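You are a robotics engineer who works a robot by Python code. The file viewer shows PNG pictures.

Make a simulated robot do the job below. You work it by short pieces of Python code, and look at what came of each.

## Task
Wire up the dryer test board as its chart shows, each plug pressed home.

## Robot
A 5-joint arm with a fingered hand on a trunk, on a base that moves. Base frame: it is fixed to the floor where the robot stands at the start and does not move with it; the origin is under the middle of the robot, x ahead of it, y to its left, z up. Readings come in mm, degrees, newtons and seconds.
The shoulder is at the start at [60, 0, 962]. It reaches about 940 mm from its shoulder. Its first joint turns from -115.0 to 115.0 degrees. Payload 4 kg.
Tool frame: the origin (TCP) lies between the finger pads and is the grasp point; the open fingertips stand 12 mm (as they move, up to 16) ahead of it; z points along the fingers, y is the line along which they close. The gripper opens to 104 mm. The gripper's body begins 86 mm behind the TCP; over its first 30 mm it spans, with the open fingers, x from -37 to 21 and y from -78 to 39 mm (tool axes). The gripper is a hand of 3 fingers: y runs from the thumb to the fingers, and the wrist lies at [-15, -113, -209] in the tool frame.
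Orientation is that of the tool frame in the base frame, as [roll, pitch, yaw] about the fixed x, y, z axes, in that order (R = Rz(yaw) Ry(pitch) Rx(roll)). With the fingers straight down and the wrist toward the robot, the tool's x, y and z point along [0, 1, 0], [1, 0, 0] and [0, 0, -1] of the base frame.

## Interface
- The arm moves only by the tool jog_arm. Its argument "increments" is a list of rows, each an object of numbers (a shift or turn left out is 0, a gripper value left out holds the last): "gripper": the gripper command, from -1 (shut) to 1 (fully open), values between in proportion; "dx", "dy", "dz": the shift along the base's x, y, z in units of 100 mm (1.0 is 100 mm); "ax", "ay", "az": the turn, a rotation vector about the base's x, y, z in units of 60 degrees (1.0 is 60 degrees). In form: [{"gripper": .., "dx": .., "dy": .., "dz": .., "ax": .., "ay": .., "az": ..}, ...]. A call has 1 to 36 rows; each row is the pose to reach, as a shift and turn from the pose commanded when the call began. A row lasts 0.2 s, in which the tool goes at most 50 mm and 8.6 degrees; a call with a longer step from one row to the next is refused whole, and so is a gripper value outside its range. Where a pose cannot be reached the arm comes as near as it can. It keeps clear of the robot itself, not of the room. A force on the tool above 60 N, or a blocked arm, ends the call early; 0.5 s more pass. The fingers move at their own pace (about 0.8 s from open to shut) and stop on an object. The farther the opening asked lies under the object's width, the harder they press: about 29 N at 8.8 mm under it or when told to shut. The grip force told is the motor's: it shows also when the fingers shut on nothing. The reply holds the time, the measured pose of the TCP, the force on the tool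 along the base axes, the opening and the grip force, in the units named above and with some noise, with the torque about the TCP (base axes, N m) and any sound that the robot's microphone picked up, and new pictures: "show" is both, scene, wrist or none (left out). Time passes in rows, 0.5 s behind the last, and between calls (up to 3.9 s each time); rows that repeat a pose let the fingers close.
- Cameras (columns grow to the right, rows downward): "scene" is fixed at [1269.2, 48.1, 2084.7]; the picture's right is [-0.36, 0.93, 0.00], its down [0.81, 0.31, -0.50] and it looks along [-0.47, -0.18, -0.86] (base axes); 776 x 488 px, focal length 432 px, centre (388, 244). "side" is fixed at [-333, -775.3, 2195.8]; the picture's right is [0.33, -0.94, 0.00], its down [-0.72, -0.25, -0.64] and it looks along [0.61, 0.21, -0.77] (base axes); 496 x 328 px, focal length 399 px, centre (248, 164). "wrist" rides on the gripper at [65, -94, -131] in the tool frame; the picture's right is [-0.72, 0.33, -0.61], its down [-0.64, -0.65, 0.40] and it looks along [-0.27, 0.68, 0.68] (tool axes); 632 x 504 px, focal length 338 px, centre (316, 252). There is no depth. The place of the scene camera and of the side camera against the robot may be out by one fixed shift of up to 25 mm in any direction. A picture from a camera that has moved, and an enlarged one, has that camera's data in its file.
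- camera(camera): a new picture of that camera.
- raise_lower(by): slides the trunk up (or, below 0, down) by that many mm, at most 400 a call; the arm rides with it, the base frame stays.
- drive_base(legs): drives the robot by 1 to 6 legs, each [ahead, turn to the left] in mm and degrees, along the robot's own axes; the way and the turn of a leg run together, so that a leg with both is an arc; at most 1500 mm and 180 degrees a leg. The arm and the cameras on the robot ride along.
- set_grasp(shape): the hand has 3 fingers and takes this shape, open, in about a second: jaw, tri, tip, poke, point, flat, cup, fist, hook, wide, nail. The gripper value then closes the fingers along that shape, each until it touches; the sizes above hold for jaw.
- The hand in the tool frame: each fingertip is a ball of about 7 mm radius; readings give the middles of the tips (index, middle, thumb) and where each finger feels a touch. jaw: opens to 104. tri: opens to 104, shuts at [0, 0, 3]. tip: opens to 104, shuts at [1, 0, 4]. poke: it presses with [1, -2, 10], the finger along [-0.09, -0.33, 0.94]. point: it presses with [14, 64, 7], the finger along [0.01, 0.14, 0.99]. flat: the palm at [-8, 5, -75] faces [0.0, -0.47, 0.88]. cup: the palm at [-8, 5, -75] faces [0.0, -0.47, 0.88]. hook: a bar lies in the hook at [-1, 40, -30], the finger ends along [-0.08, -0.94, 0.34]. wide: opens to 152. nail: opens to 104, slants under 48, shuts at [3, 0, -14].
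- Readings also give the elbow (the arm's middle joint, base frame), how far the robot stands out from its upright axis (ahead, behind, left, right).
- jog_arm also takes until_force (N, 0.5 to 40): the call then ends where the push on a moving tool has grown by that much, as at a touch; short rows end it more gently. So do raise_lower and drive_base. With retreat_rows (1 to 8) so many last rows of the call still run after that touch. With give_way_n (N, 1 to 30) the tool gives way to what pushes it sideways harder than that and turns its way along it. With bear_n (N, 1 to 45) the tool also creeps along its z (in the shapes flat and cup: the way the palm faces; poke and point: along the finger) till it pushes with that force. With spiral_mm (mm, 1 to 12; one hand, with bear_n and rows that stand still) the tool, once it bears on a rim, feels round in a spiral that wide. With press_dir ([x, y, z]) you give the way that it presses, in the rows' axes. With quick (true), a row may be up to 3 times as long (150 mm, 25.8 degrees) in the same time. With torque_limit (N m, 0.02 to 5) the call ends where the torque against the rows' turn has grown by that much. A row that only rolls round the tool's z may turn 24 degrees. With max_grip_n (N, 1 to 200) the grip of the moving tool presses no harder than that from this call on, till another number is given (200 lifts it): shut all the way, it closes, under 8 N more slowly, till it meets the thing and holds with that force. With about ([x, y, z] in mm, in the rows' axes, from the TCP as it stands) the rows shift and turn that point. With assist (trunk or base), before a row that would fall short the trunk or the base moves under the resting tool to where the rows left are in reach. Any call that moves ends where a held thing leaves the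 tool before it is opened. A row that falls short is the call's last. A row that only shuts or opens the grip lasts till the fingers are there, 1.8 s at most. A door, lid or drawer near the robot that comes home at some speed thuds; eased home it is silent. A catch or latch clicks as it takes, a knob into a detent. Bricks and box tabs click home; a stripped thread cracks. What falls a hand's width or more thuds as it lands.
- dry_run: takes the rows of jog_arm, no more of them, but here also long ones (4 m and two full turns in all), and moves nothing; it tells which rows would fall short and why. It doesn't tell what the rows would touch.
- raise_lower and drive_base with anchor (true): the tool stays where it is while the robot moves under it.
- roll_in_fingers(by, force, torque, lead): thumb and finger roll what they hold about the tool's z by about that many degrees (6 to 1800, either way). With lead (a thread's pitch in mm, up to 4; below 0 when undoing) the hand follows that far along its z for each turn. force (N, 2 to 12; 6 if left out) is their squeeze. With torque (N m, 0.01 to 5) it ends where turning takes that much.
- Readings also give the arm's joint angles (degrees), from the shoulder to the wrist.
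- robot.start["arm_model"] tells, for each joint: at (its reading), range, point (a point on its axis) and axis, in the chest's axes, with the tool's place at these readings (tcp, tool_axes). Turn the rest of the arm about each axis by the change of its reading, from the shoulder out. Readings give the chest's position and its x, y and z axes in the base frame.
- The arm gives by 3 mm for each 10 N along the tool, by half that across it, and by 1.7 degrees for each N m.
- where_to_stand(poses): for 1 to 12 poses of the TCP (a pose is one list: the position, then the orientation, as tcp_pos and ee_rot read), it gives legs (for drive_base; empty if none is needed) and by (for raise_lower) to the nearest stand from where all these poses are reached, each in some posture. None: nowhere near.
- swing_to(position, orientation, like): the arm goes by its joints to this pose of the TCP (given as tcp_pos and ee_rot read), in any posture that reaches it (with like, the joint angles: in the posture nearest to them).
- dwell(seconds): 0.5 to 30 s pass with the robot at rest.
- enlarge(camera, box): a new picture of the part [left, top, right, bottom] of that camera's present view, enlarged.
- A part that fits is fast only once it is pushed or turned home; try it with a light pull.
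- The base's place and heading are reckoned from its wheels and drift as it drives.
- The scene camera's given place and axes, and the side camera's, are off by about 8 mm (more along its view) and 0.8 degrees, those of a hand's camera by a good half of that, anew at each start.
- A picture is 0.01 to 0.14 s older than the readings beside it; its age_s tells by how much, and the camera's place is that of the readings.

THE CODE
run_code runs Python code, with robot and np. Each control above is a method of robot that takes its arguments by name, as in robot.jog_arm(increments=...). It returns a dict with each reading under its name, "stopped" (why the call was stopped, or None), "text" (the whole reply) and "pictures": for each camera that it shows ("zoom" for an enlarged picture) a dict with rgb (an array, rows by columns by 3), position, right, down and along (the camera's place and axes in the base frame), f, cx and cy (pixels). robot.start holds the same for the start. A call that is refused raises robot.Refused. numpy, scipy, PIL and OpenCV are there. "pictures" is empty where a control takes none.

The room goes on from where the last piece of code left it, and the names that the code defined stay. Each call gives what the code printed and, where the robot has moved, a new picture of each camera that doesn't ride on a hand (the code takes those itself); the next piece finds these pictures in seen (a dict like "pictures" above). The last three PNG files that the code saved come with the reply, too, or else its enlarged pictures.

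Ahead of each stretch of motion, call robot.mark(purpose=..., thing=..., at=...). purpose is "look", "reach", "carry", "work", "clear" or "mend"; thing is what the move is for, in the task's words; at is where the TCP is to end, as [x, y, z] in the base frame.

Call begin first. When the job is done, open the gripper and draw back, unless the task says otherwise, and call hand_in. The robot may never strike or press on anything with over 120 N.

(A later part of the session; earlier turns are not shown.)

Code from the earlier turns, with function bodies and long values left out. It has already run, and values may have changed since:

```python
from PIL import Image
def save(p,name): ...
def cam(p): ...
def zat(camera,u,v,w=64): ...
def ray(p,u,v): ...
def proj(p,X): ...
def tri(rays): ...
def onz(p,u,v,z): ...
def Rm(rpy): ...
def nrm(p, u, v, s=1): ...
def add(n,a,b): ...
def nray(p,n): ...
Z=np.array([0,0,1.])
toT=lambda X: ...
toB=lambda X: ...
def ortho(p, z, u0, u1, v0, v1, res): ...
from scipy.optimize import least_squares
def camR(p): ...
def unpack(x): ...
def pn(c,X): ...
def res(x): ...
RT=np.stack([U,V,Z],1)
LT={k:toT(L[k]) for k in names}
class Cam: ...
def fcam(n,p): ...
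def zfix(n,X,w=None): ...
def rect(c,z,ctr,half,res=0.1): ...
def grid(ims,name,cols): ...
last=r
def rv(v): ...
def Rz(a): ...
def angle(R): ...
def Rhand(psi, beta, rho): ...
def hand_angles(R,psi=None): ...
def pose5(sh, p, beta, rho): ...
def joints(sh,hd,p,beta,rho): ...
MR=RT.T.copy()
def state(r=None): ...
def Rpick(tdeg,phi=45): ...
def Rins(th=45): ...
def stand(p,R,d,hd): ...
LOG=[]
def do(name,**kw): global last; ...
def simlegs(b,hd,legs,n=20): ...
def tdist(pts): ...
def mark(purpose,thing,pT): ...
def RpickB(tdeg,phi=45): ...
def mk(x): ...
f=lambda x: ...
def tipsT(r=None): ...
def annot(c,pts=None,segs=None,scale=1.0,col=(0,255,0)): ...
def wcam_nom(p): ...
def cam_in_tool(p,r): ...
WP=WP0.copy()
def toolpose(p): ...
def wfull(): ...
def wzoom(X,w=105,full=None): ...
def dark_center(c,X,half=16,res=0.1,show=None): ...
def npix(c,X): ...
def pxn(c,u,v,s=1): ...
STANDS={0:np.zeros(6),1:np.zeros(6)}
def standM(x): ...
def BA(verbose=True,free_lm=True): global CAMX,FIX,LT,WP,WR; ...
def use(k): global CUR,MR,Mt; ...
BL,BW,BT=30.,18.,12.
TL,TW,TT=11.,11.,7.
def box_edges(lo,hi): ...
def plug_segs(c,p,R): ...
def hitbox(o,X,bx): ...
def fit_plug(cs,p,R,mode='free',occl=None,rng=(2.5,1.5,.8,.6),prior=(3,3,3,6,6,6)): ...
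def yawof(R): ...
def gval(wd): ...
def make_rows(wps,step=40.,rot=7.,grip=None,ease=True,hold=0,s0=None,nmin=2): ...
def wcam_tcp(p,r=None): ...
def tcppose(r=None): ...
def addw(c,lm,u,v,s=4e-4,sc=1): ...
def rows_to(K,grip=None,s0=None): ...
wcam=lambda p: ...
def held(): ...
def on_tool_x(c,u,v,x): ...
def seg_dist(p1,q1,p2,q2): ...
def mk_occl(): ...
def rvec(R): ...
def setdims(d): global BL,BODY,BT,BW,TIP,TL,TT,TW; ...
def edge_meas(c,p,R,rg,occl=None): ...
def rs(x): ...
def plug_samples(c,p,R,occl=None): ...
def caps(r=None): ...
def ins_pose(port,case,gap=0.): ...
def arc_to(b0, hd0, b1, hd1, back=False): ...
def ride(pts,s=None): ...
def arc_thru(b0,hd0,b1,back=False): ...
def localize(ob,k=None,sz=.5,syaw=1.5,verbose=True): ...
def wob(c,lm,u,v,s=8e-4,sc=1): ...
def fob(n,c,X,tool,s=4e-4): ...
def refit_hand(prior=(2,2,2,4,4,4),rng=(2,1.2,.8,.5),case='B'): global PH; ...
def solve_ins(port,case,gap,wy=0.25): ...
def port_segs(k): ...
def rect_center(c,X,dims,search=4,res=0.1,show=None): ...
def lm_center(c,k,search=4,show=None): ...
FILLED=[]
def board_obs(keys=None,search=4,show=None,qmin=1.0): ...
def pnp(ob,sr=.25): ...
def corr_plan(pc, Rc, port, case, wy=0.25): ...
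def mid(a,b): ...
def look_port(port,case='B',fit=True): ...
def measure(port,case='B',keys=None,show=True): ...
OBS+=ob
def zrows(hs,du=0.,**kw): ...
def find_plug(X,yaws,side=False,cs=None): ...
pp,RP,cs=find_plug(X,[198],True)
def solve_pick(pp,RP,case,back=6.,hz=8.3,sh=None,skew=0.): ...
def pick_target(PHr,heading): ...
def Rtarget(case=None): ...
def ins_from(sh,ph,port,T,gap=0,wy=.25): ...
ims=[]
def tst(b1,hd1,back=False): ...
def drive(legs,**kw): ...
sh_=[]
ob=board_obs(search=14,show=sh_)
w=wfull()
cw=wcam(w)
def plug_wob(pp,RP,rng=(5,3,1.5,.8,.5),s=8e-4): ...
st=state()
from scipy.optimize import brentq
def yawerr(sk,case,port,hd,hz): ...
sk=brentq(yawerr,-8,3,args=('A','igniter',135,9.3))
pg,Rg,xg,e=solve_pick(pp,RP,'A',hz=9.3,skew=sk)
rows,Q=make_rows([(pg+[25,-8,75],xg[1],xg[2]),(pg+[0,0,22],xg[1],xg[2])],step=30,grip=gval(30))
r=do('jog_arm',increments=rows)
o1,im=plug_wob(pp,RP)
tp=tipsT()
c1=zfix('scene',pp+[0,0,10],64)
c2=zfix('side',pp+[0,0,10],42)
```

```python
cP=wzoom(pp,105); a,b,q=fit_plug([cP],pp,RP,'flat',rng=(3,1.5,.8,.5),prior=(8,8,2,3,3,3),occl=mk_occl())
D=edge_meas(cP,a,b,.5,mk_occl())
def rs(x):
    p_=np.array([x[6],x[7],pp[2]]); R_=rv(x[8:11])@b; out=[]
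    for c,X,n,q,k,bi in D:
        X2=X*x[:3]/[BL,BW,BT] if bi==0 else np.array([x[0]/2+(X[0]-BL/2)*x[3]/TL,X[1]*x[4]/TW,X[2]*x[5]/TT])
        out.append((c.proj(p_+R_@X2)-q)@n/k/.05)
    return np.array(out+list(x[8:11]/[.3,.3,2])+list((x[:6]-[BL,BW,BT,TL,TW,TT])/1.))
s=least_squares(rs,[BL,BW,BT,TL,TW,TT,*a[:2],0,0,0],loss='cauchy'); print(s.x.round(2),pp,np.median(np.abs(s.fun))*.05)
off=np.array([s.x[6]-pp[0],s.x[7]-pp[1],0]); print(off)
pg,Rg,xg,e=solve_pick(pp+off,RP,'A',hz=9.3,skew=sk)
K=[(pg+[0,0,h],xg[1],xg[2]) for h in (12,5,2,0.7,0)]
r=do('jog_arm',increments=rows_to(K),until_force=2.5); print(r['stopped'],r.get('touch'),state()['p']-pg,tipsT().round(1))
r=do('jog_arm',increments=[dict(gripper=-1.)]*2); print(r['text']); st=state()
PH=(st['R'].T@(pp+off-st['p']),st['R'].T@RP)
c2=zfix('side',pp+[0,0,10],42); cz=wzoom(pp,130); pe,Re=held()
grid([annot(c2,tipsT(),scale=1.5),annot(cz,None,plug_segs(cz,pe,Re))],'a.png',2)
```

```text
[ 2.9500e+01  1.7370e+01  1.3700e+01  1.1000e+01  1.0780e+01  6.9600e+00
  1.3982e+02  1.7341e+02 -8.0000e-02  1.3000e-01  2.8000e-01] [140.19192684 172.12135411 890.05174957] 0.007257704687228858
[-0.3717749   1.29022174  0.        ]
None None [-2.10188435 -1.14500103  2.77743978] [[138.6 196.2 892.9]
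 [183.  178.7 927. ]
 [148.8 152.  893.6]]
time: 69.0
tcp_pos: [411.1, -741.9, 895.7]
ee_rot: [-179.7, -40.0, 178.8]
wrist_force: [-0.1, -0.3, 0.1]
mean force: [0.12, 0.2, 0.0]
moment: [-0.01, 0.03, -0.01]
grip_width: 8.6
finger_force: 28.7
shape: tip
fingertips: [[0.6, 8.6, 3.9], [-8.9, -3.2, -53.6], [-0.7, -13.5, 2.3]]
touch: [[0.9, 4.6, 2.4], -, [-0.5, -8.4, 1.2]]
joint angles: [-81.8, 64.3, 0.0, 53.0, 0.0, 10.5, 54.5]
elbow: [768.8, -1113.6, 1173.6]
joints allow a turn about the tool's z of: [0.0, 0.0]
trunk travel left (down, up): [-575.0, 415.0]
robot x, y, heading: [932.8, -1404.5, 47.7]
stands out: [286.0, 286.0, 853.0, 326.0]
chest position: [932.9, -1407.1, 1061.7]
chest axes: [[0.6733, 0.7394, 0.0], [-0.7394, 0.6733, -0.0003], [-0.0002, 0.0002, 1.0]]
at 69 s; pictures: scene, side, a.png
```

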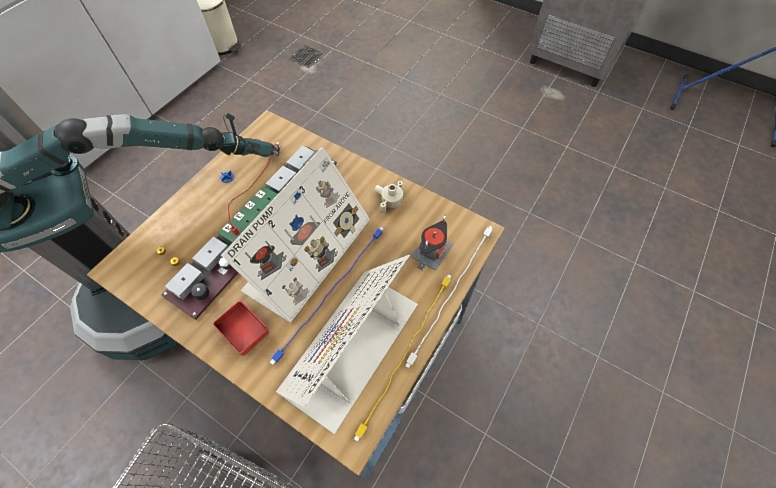

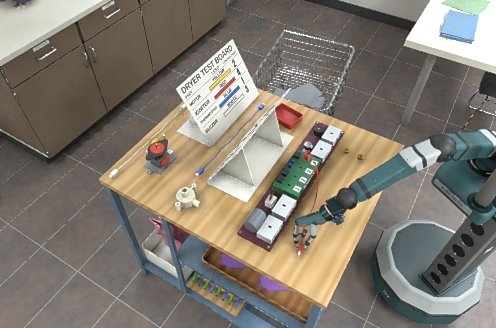

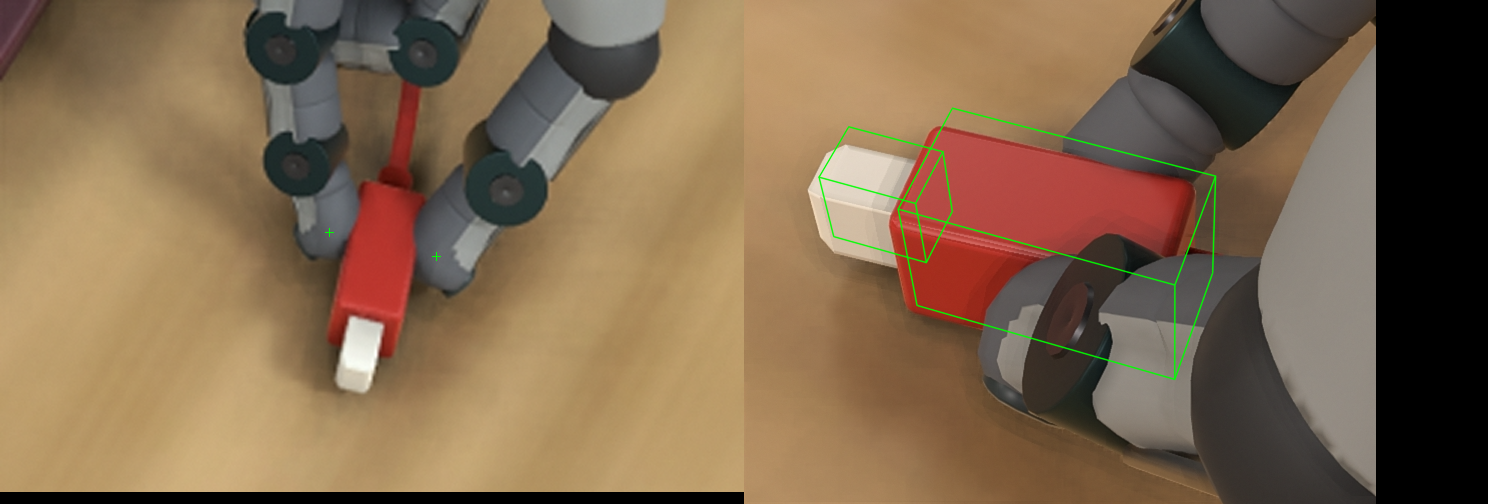

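```python
setdims((29.6,17.5,13.7,11.0,10.8,7.0)); tipv=np.array([BL/2+TL,0,0])
cmd=None
for nm,kw,rr in LOG:
    m=np.array(rr['tcp_pos']); Rr=Rm(rr['ee_rot'])
    if nm!='jog_arm' or cmd is None: cmd=m.copy(); cR=Rr; print(nm,'reset'); continue
    row=kw['increments'][-1]; d=np.array([row.get(k,0) for k in('dx','dy','dz')])*100; cmd=cmd+d; cR=rv(np.array([row.get(k,0) for k in('ax','ay','az')])*60)@cR
    print(' d',(RT.T@d).round(1),'meas-cmd',(RT.T@(m-cmd)).round(1),(RT.T@rvec(Rr@cR.T)).round(2),'F',rr['wrist_force'],'STOP' if rr['stopped'] else '')
    if rr['stopped']: cmd=m.copy(); cR=Rr
```

```text
raise_lower reset
drive_base reset
 d [  75.8  241.7 -371.6] meas-cmd [-0.7 -2.9  0.2] [ 0.07 -0.07 -0.09] F [0.2, -0.3, -0.1] 
 d [  5.7   3.  -41.5] meas-cmd [-0.1 -1.7 -0.9] [ 0.24 -0.11 -0.29] F [0.6, 0.3, 0.7] 
 d [0. 0. 0.] meas-cmd [-1.4  0.2  1. ] [ 0.37 -0.11 -0.24] F [-0.5, -0.1, 3.1] 
 d [-0. -0. 45.] meas-cmd [-0.6 -0.3 -0.5] [ 0.18 -0.11 -0.17] F [0.4, 0.5, -0.3] 
 d [-83.5   1.9 135.3] meas-cmd [-2.3 -1.4 -0.2] [-0.06 -0.08 -0.28] F [0.2, 0.3, -0.5] 
drive_base reset
drive_base reset
 d [125.8 132.4 -96. ] meas-cmd [0.5 0.8 0.4] [-0.03 -0.2   0.08] F [0.3, 0.6, -0.5] 
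 d [ -2.1  -1.2 -16.6] meas-cmd [-0.2 -0.9  4.7] [ 0.11 -0.27  0.17] F [0.3, -0.3, 1.5] STOP
 d [1.5 1.  2.1] meas-cmd [ 1.1  0.2 -0.8] [ 0.02  0.31 -0.12] F [0.6, 0.0, -0.3] 
 d [ 0.3 -0.9 -8.8] meas-cmd [-0.3  0.6  3.2] [-0.17  0.35 -0.17] F [0.1, -0.6, 5.0] 
 d [ -0.   0. -13.] meas-cmd [-0.1  0.5  7.4] [ 0.14  0.44 -0.12] F [1.6, -0.5, 11.1] 
 d [ 0. -0. 10.] meas-cmd [-1.5  1.1 -2. ] [-0.33  0.05 -0.14] F [0.6, -2.7, 0.0] 
 d [0.  0.  3.5] meas-cmd [ 0.2  1.  -5.7] [-0.57 -0.14 -0.15] F [-2.0, -1.6, -6.6] 
 d [  82.7 -126.3  109.8] meas-cmd [ 0.3  0.6 -1.4] [0.14 0.15 0.11] F [0.2, 0.6, 0.3] 
drive_base reset
 d [-150.6   63.7 -148.4] meas-cmd [ 1.4  1.5 -1. ] [-0.25  0.   -0.01] F [0.1, -0.5, 0.3] 
 d [ -1.8  -0.2 -21. ] meas-cmd [-0.7  0.4  1.8] [-0.36 -0.01 -0.06] F [-0.2, -1.0, 0.7] 
 d [0. 0. 0.] meas-cmd [-0.7  0.5  1.7] [-0.43 -0.02 -0.09] F [-0.1, -0.3, 0.1]
at 69 s; pictures: none, as the robot has not moved
```

```python
CMD=dict(off=np.zeros(3),n=0)   # commanded minus measured, reported frame
def track():
    off=np.zeros(3); n=0; prev=None
    for nm,kw,rr in LOG:
        m=np.array(rr['tcp_pos'])
        if nm!='jog_arm' or prev is None or rr['stopped']: off=np.zeros(3); n=1
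        else:
            row=kw['increments'][-1]; d=np.array([row.get(k,0) for k in('dx','dy','dz')])*100; off=prev+off+d-m
            if np.linalg.norm(rr['wrist_force'])<1.6: n+=1; off=off*(1-1/n)
        prev=m
    return MR@off
def cstate():
    s=state(); s['p']=s['p']+track(); return s
print(track())
im=refit_hand(case='A',rng=(3,1.5,.8,.5),prior=(2,2,2,4,4,4))
TGT=pick_target(PH[1],135); st=cstate()
ph,b_,r_,e=ins_from(st['sh'],PH,'igniter',TGT,gap=14); print(ph,b_,r_,e)
mark('carry','red lead plug to the igniter',ph)
rows,Q=make_rows([(st['p']+[0,0,40],st['beta'],st['rho']-4),(np.array([195,205,1005.]),128,0),(ph+[-8,-15,40],b_,r_+6),(ph,b_,r_)],step=25,rot=7.5,s0=st); print(len(rows),robot.dry_run(increments=rows)['text'][:60])
r=do('jog_arm',increments=rows); print(r['stopped'],r['wrist_force'],r['finger_force'],r['fingertips'],state()['p']-ph)
im=refit_hand(case='A',rng=(3,1.5,.8,.5)); mw,mf,ob=measure('igniter','A')
w=wfull(); save(w,'b.png')
```

```text
[ 0.71397419  0.11773837 -1.05901182]
in hand: shift [ 0.88  1.46 -2.06] turn [-0.95  2.85  0.8 ] (123, 0.02, 1.0)
[251.91875012 294.44824263 970.19208658] 116.91274377855324 -59.914654721968006 [-0.0115835   0.01151838  0.44526305]
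20 every row is in reach
fingertips at the last pose, as now be
None [0.8, -0.9, -0.1] 29.2 [[0.6, 8.6, 3.9], [-8.5, -2.4, -58.9], [-0.1, -13.3, 2.1]] [-0.10793926 -0.85873001 -1.35711464]
in hand: shift [0.35 0.07 0.05] turn [ 0.34 -0.2   0.87] (119, 0.03, 1.0)
in hand: shift [ 0.02 -0.04  0.03] turn [0.06 0.03 0.05] (119, 0.04, 1.0)
   motor [ 1.4 -2.6] 2.68;   igniter [-0.8 -2.6] 2.76;
pnp [ 2.6  -0.2   1.43 -0.    0.02  0.04] res 0.1
wrist: tip-port [ 2.34 -1.39 13.73] [-0.74  0.15  0.16]
fixed: tip-port [ 1.74  0.49 13.66] [ 0.13 -0.03 -0.02] (163, 0.05, 0.96)
at 73 s; pictures: scene, side, a.png, b.png
```

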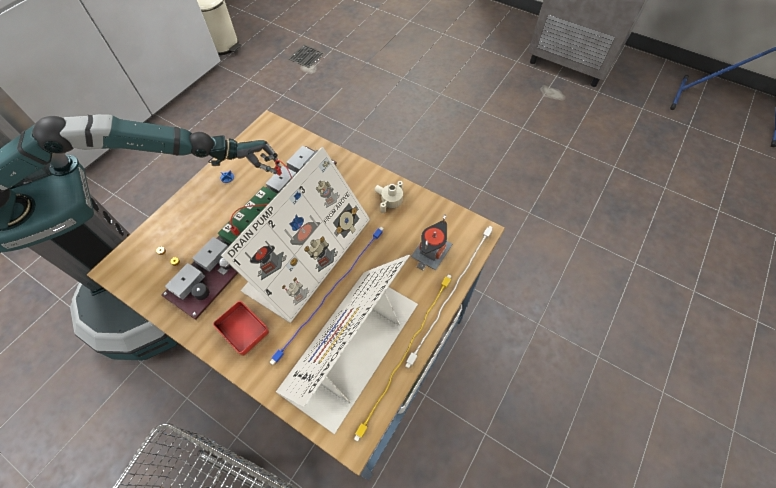

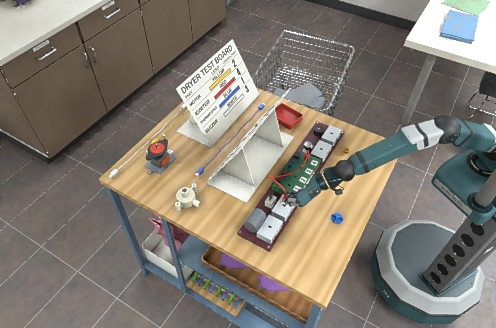

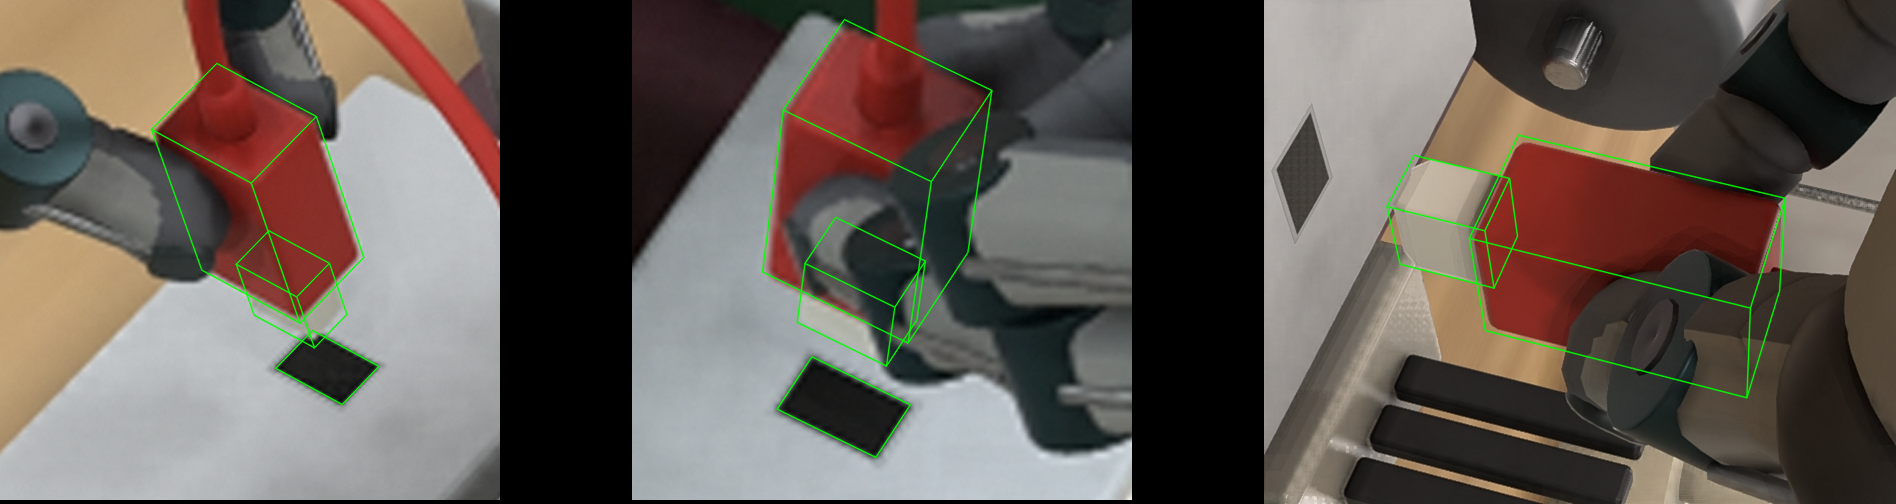

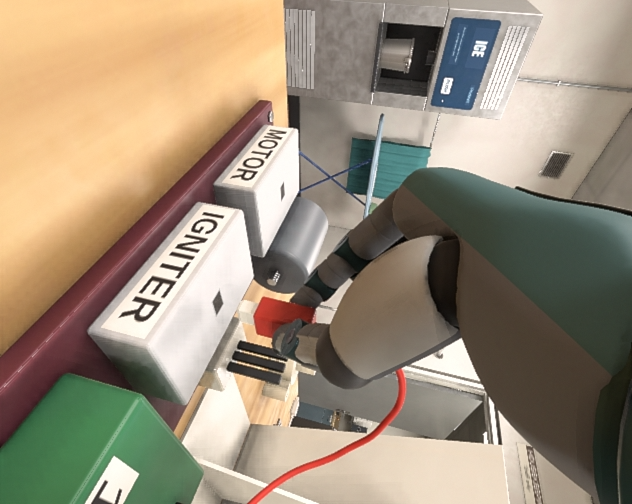

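```python
OBS+=ob
def joint_meas(port,case,keys=None):
    # fixed cameras for the place, hand camera for its two cross directions
    mw,mf,ob=measure(port,case,keys); s=state(); d=mw[0]-(s['p']+s['R']@WP); d/=np.linalg.norm(d)
    tw,tf=mw[0]+mw[1]@tipv,mf[0]+mf[1]@tipv; Ww=(np.eye(3)-np.outer(d,d))/.4**2+np.outer(d,d)/1.5**2; Wf=np.eye(3)/.35**2
    t=np.linalg.solve(Ww+Wf,Ww@tw+Wf@tf); R=mid(mw,mf)[1]; print('joint: tip-port',(t-LT[port]).round(2),rvec(R@TGT.T).round(1)); return t-R@tipv,R,ob
pm,Rm_,ob=joint_meas('igniter','A')
p0_,b_,r_,e=corr_plan(pm,Rm_,'igniter','A'); st=state(); print(p0_-st['p'],e)
mark('work','red lead plug into the igniter',p0_-[0,0,TL])
r=do('jog_arm',increments=rows_to([(p0_+[0,0,h],b_,r_) for h in (9,4.5,2.5)]))
pm,Rm_,ob=joint_meas('igniter','A')
```

```text
in hand: shift [ 0.01 -0.02  0.01] turn [0.02 0.01 0.01] (119, 0.03, 1.0)
   motor [ 1.4 -2.6] 2.74;   igniter [-0.8 -2.6] 2.69;
pnp [ 2.6  -0.2   1.43 -0.    0.02  0.04] res 0.1
wrist: tip-port [ 2.33 -1.37 13.72] [-0.74  0.14  0.14]
fixed: tip-port [ 1.74  0.48 13.66] [ 0.1  -0.04 -0.  ] (162, 0.05, 0.97)
joint: tip-port [ 1.64  0.27 13.54] [-0.3  0.1  0.1]
[ -1.63654833  -0.4613819  -13.57910131] [-0.00789147  0.00778437  0.30611679]
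in hand: shift [0.67 1.78 0.03] turn [ 4.33 -7.02  0.85] (113, 0.02, 1.0)
   motor [-3.7  0.6] 2.58;   igniter [-3.8  1.1] 2.03;
pnp [ 3.35 -0.29 -0.34 -0.    0.1  -0.  ] res 0.1
wrist: tip-port [-2.37 -3.47  2.8 ] [-1.45  6.81 -4.04]
fixed: tip-port [-4.   -4.63  2.33] [-3.97  6.49 -4.16] (45, 0.02, 0.98)
joint: tip-port [-3.29 -4.14  2.54] [-2.7  6.7 -4.1]
at 74 s; pictures: scene, side, a.png
```

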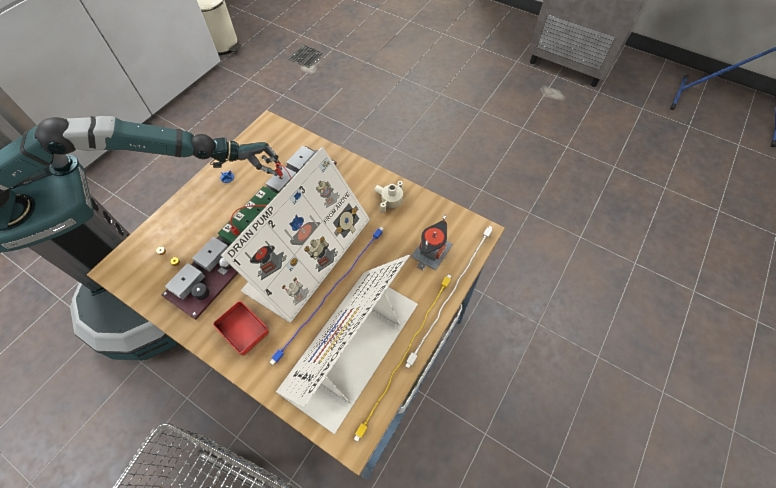

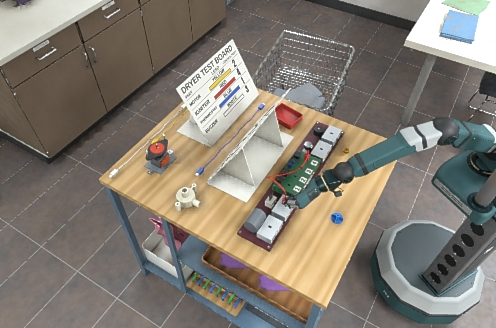

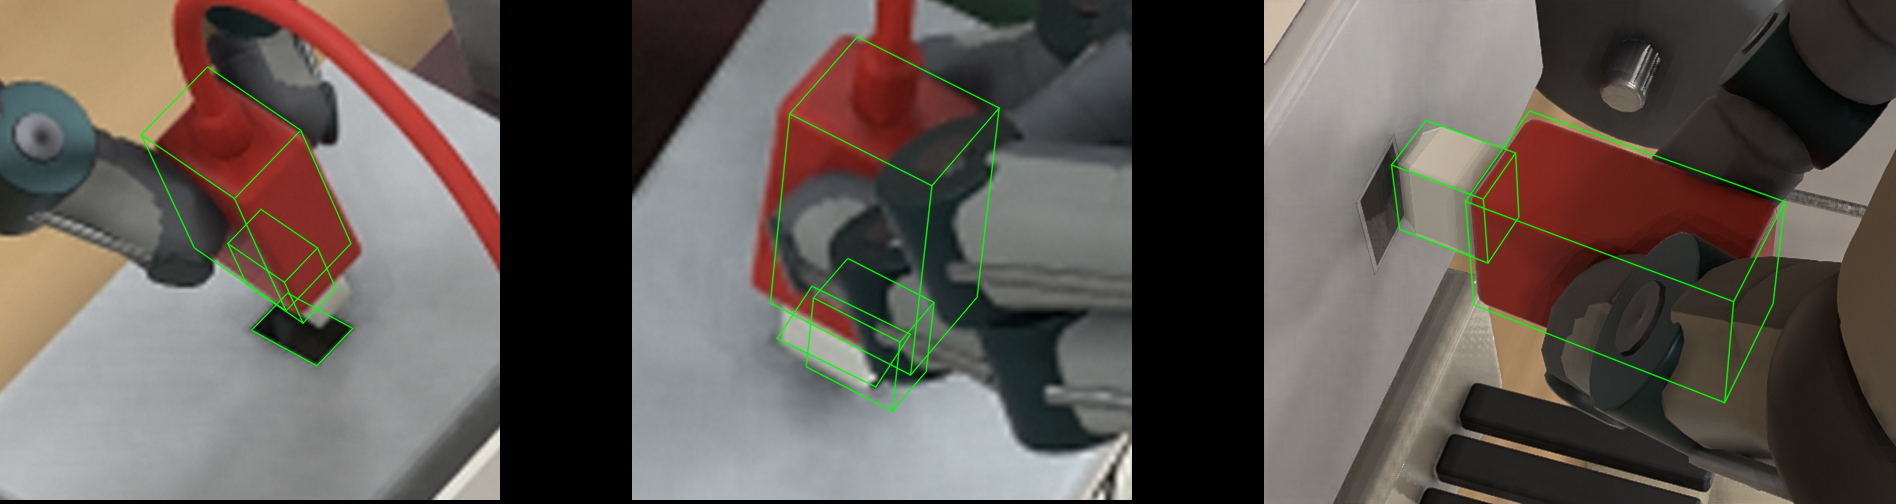

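```python
print(last['text'])
def robust_hand(case):
    global PH
    pe,Re=held(); c=wzoom(pe+Re@([-10,0,0] if case=='B' else [6,0,0]),105 if case=='B' else 130); s=state(); oc=mk_occl()
    pin=s['p']+s['R']@np.array(last['fingertips'])[[0,2]].mean(0); best=None; c1=zfix('scene',pe-[0,0,12],64); c2=zfix('side',pe-[0,0,12],42)
    for piv in (0,-5,5,-10,10):
        A=rv(s['R'][:,1]*piv); p,R,q=fit_plug([c],pin+A@(pe-pin),A@Re,occl=oc,rng=(2,1.2,.6,.4),prior=(2,2,2,6,6,6))
        print('   ',piv,rvec(Re.T@R).round(1),q)
        if best is None or q[0]*q[2]>best[2][0]*best[2][2]: best=(p,R,q)
    p,R,q=best; PH=(s['R'].T@(p-s['p']),s['R'].T@R)
robust_hand('A')
pm,Rm_,ob=joint_meas('igniter','A')
```

```text
time: 74.5
tcp_pos: [537.9, -648.5, 959.8]
ee_rot: [173.0, 50.9, -108.4]
wrist_force: [0.0, -0.3, -0.6]
moment: [-0.01, 0.01, 0.01]
grip_width: 8.1
finger_force: 28.4
shape: tip
fingertips: [[0.6, 8.6, 3.9], [-8.5, -2.4, -58.9], [2.6, -13.5, 3.0]]
touch: [[1.6, 5.1, 4.3], -, [1.7, -8.7, 1.8]]
joint angles: [-75.1, 56.6, 0.0, 59.7, 0.0, 0.7, -60.6]
elbow: [804.3, -1107.4, 1217.9]
joints allow a turn about the tool's z of: [0.0, 0.0]
trunk travel left (down, up): [-575.0, 415.0]
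robot x, y, heading: [932.8, -1404.5, 47.7]
stands out: [316.0, 286.0, 824.0, 326.0]
chest position: [932.9, -1407.1, 1061.7]
chest axes: [[0.6733, 0.7394, 0.0], [-0.7394, 0.6733, -0.0003], [-0.0002, 0.0002, 1.0]]
    0 [0. 0. 0.] (113, 0.02, 1.0)
    -5 [0.1 0.  0. ] (113, 0.02, 1.0)
    5 [-0.1  0.   0.1] (113, 0.02, 1.0)
    -10 [0.2 0.1 0.1] (113, 0.02, 1.0)
    10 [-0.2 -0.   0. ] (113, 0.02, 1.0)
in hand: shift [-0.  0. -0.] turn [-0.   -0.01  0.01] (113, 0.02, 1.0)
   motor [-3.7  0.6] 2.64;   igniter [-3.8  1.1] 2.06;
pnp [ 3.35 -0.29 -0.34 -0.    0.1  -0.  ] res 0.1
wrist: tip-port [-2.37 -3.5   2.8 ] [-1.5   6.8  -4.04]
fixed: tip-port [-4.   -4.64  2.32] [-4.04  6.49 -4.15] (45, 0.02, 0.98)
joint: tip-port [-3.29 -4.15  2.53] [-2.8  6.6 -4.1]
at 74 s; pictures: a.png
```

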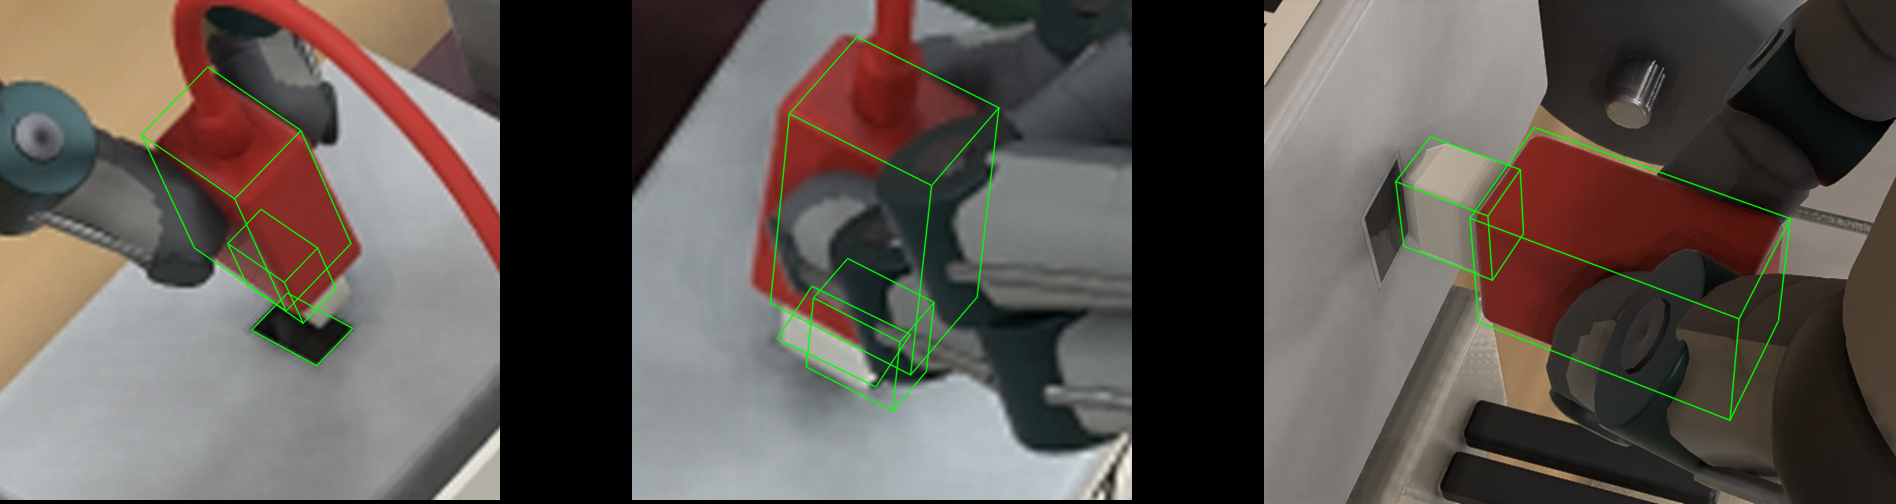

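```python
def measure(port,case='B',keys=None,show=True):
    im=refit_hand(case=case,rng=(3,1.5,.8,.5),prior=(2,2,2,6,6,6)); ob=board_obs(keys,search=6); tp_,tR_=pnp(ob) if ob else (state()['p'],state()['R']); pw,Rw=tp_+tR_@PH[0],tR_@PH[1]
    c1=zfix('scene',pw-[0,0,12],64); c2=zfix('side',pw-[0,0,12],42); oc=mk_occl()
    print('wrist: tip-port',(pw+Rw@tipv-LT[port]).round(2),rvec(Rw@TGT.T).round(2))
    d=pw-(tp_+tR_@WP); d/=np.linalg.norm(d); best=None
    for k in(0,-2,2,-4,4,6):
        a,b,q=fit_plug([c1,c2],pw+d*k,Rw,occl=oc,rng=(1.5,1.,.7,.6),prior=(1.5,1.5,1.5,1.5,1.5,1.5))
        if best is None or q[0]*q[2]>best[2][0]*best[2][2]*1.03: best=(a,b,q)
    p2,R2,q=best; print('fixed: tip-port',(p2+R2@tipv-LT[port]).round(2),rvec(R2@TGT.T).round(2),q)
    if show: grid([annot(c1,None,plug_segs(c1,p2,R2)+port_segs(port),scale=2)[240:740,520:1020],annot(c2,None,plug_segs(c2,p2,R2)+port_segs(port),scale=3)[240:740,500:1000],im],'a.png',3)
    return (pw,Rw),(p2,R2),ob
pm,Rm_,ob=joint_meas('igniter','A')
for wy in(.1,.3,.6):
    p0_,b_,r_,e=corr_plan(pm,Rm_,'igniter','A',wy); st=state(); print(wy,p0_-st['p'],b_,r_,st['beta'],st['rho'],e)
```

```text
in hand: shift [ 0.   -0.    0.01] turn [-0.05  0.01  0.01] (113, 0.02, 1.0)
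   motor [-3.7  0.6] 2.62;   igniter [-3.8  1.1] 2.06;
pnp [ 3.35 -0.29 -0.34 -0.    0.1  -0.  ] res 0.1
wrist: tip-port [-2.37 -3.5   2.8 ] [-1.52  6.79 -3.99]
fixed: tip-port [-3.66 -0.74  2.25] [-0.85  6.47 -4.4 ] (149, 0.04, 1.0)
joint: tip-port [-3.7  -0.96  2.24] [-1.2  6.6 -4.2]
0.1 [-0.02888309  0.1488432  -2.60624842] 120.94788760320634 -66.68213266874508 116.9825938017032 -60.45188521828066 [ 0.00475497 -0.00455212 -0.96960696]
0.3 [-0.04681446  0.12463604 -2.61224489] 120.94794590033912 -66.74108532470031 116.9825938017032 -60.45188521828066 [ 0.04124238 -0.03955252 -0.93528254]
0.6 [-0.09906537  0.05442516 -2.62982305] 120.94864082779934 -66.91249326291086 116.9825938017032 -60.45188521828066 [ 0.14698119 -0.14168236 -0.83549431]
at 74 s; pictures: a.png
```

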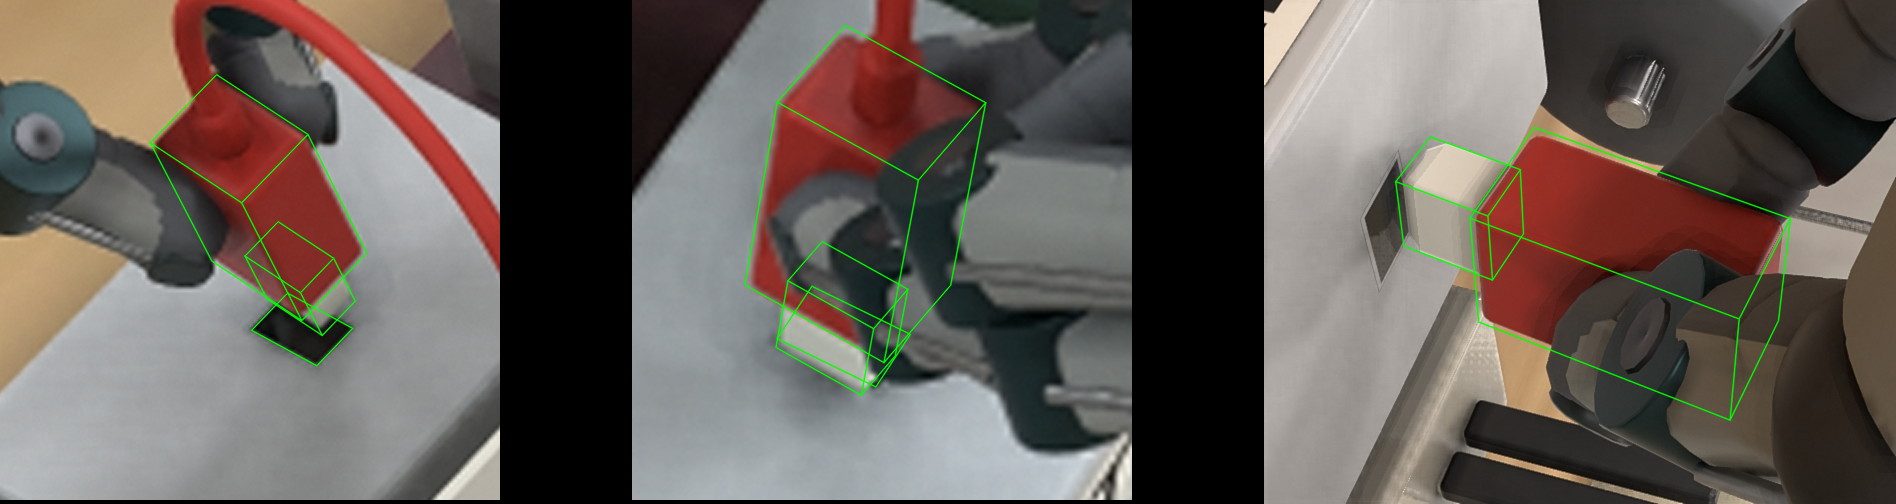

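```python
p0_,b_,r_,e=corr_plan(pm,Rm_,'igniter','A',.3); st=state()
r=do('jog_arm',increments=rows_to([(p0_+[0,0,2.6],(b_+st['beta'])/2,(r_+st['rho'])/2),(p0_+[0,0,2.],b_,r_)])); print(r['finger_force'],r['fingertips'],r['wrist_force'])
pm,Rm_,ob=joint_meas('igniter','A')
```

```text
29.0 [[0.6, 8.6, 3.9], [-8.5, -2.4, -58.9], [2.1, -12.5, 1.7]] [0.1, 0.3, -0.4]
in hand: shift [-0.27  0.   -0.12] turn [-0.66  0.84 -0.05] (114, 0.02, 1.0)
   motor [-0.5 -1.8] 2.69;   igniter [-1.7 -1.3] 1.09;
pnp [ 2.26  0.55  0.4   0.    0.1  -0.03] res 0.1
wrist: tip-port [ 1.8  -3.91  2.61] [-0.32 -0.77 -0.05]
fixed: tip-port [ 0.08 -0.55  1.69] [ 0.7  -0.96 -0.84] (171, 0.05, 0.99)
joint: tip-port [ 0.04 -0.82  1.71] [ 0.2 -0.9 -0.4]
at 75 s; pictures: scene, side, a.png
```

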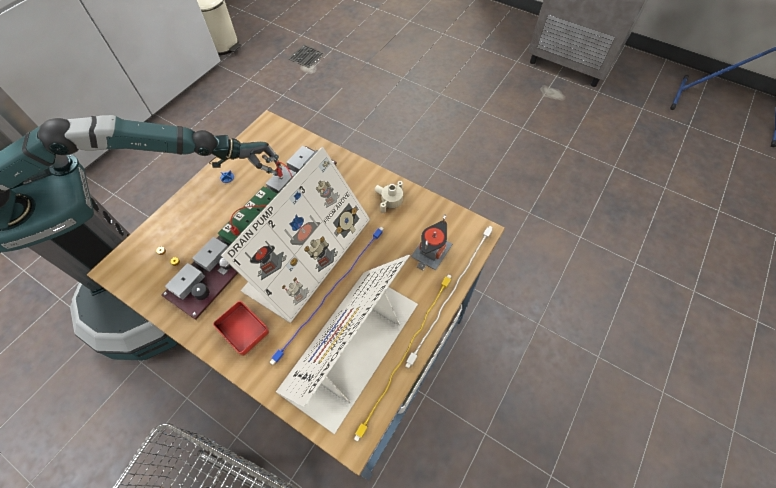

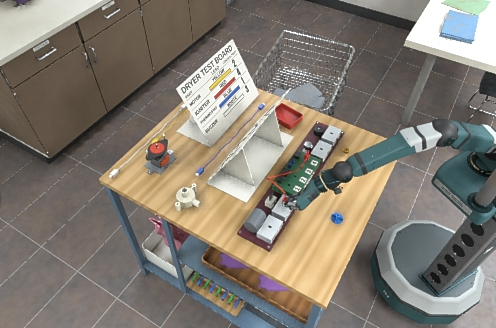

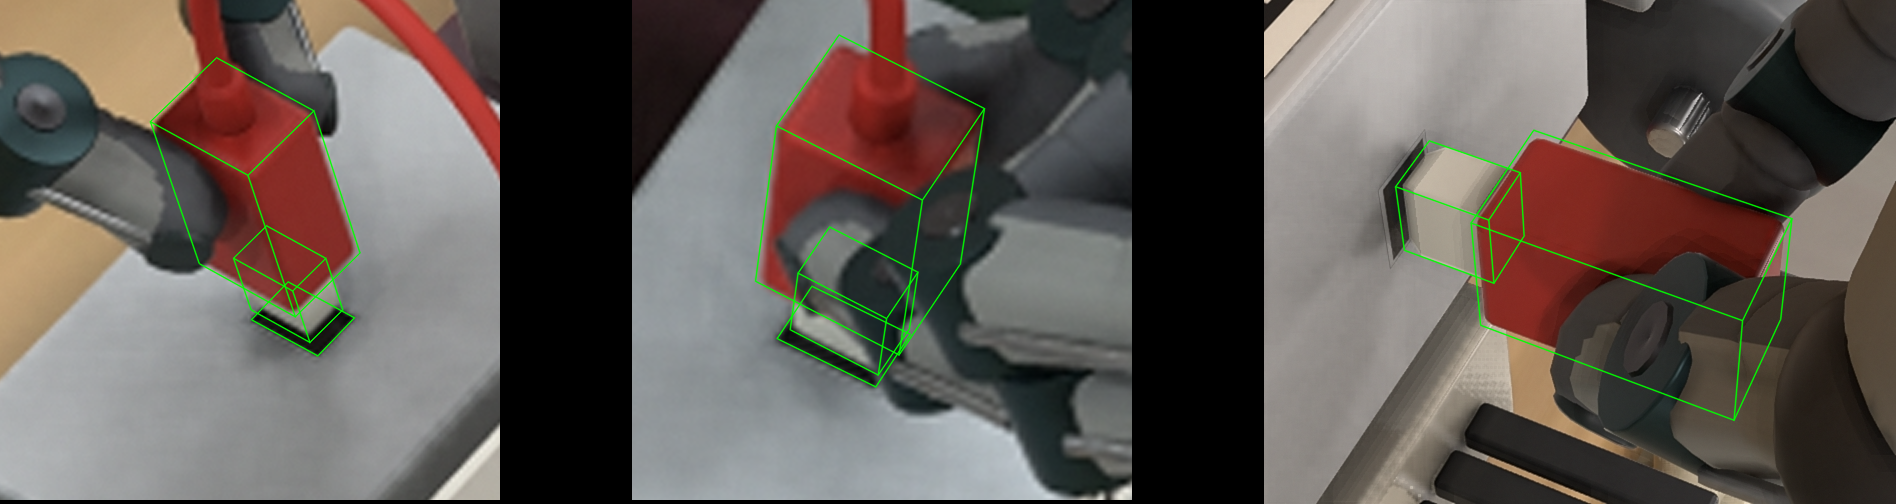

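```python
def insert(pm,Rm_,port,case,gain=1.):
    p0_,b_,r_,e=corr_plan(pm,Rm_,port,case,.3); st=state(); p0_[:2]=st['p'][:2]+gain*(p0_-st['p'])[:2]; g=st['p'][2]-p0_[2]
    hs=[h for h in np.arange(g-1.2,-8,-1.25)]+[-8]
    r=do('jog_arm',increments=rows_to([(p0_+[0,0,h],b_,r_) for h in hs]),until_force=6); d=state()['p']-p0_
    print('phase 1',r['stopped'],d.round(1),(MR@np.array(r['wrist_force'])).round(1),r.get('heard'),r['finger_force'])
    if r['stopped'] or d[2]>-3: return False,p0_
    r=do('jog_arm',increments=zrows(-np.arange(1,11)*1.3),until_force=15); d=state()['p']-p0_
    print('phase 2',r['stopped'],d.round(1),(MR@np.array(r['wrist_force'])).round(1),'heard',r.get('heard'),r['finger_force'])
    return True,p0_
pm[1]+=0.25
ok,p0_=insert(pm,Rm_,'igniter','A')
FILLED.append('igniter'); pm,Rm_,ob=joint_meas('igniter','A'); FILLED.remove('igniter')
```

```text
phase 1 None [-0.6 -0.5 -5.2] [-1.5 -0.7  3.6] None 29.0
phase 2 None [ -1.2   0.4 -12.9] [-2.7 -2.5 11.2] heard snap 28.9
in hand: shift [-1.51 -1.88  1.46] turn [-0.87  3.68 -0.16] (72, 0.02, 0.93)
   motor [-1.5 -1.3] 2.51;
pnp [ 1.09  1.54 -0.1   0.   -0.   -0.02] res 0.0
wrist: tip-port [ -0.71   0.46 -10.83] [ 0.51 -3.22  0.48]
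fixed: tip-port [  0.71   0.52 -10.54] [ 0.61 -3.74  0.95] (156, 0.04, 0.97)
joint: tip-port [  0.26   0.25 -10.6 ] [ 0.6 -3.5  0.7]
at 80 s; pictures: scene, side, a.png
```

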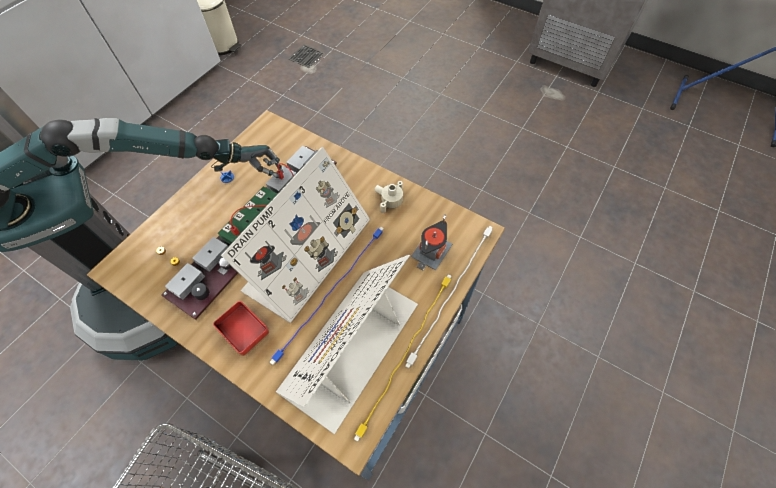

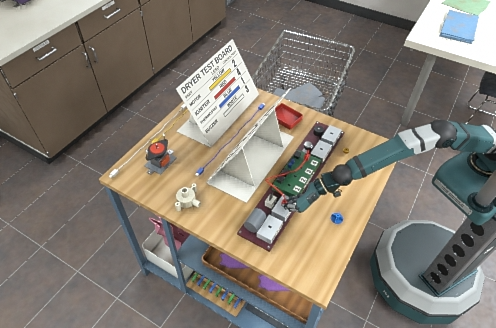

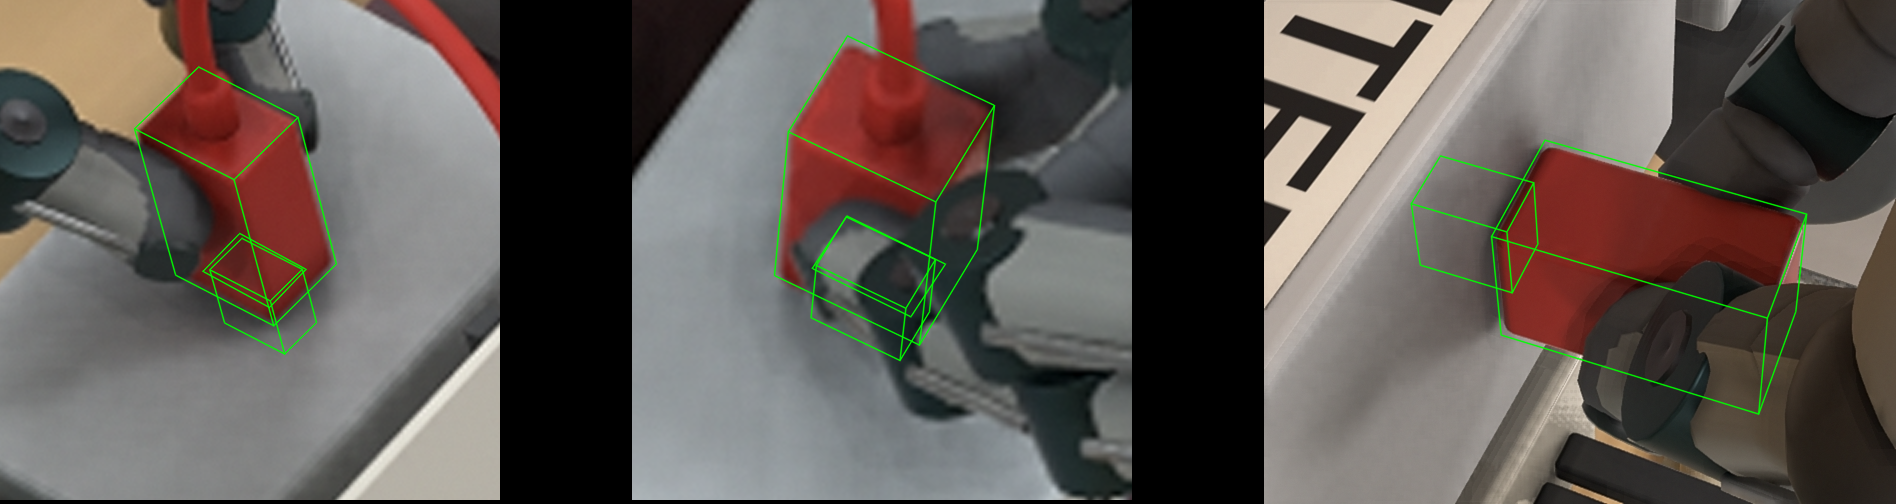

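```python
def pull_check(up=12.):
    z0=state()['p'][2]; r=do('jog_arm',increments=zrows([up*.35,up*.7,up,up,up])); f=MR@np.array(r['mean force']); dz=state()['p'][2]-z0
    print('pull',f.round(1),'rose',round(dz,1),r.get('heard')); return f[2],dz
def release(port,thing,ends,open_=25,down=3.):
    st=state(); mark('clear',thing,ends[-1][0])
    rows=zrows([-down,-down],grip=gval(open_)); zz=np.array([0,0,-down])
    rw,Q=make_rows([(st['p']-st['R'][:,2]*25+zz,st['beta'],st['rho']),(st['p']-st['R'][:,2]*70,st['beta'],st['rho'])]+ends,step=32,grip=lambda t:gval(open_ if t<.4 else 34))
    r=do('jog_arm',increments=rows+rw); print('release',r['stopped'],r['wrist_force'],r.get('heard'),len(rows+rw)); FILLED.append(port)
def seated(port,name=None):
    c1=zfix('scene',LT[port]+[0,0,12],64); c2=zfix('side',LT[port]+[0,0,12],42); R=np.stack([-Z,[0,1.,0],[1.,0,0]],1)
    a,b,q=fit_plug([c1,c2],LT[port]+[0,0,BL/2],R,occl=mk_occl(),rng=(1.5,1,.7,.6),prior=(2,2,2,4,4,4)); print(port,'tip-port',(a+b@tipv-LT[port]).round(2),rvec(b@R.T).round(1),q)
    return [annot(c1,None,plug_segs(c1,a,b),scale=1.5)[150:600,360:810],annot(c2,None,plug_segs(c2,a,b),scale=2.5)[180:630,400:850]]
fz,dz=pull_check(13)
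if fz<-1.2 and dz<4:
    st=state(); release('igniter','red lead plug',[(np.array([330,130,1080.]),124,-45)],open_=22)
    grid(seated('igniter')+seated('p4'),'a.png',4)
    cA=zfix('scene',[380,300,940],130); cB=zfix('side',[380,320,940],110); grid([annot(cA),annot(cB,scale=1.5)],'b.png',2)
```

```text
pull [-0.7 -0.4 -5.2] rose 2.3 None
release None [0.4, 0.6, -0.2] None 12
igniter tip-port [  0.16  -0.2  -10.71] [-1.8 -1.5  0.5] (278, 0.08, 0.97)
p4 tip-port [  0.19  -0.07 -11.12] [-0.6  0.2 -0.2] (266, 0.1, 0.98)
at 84 s; pictures: scene, side, a.png, b.png
```

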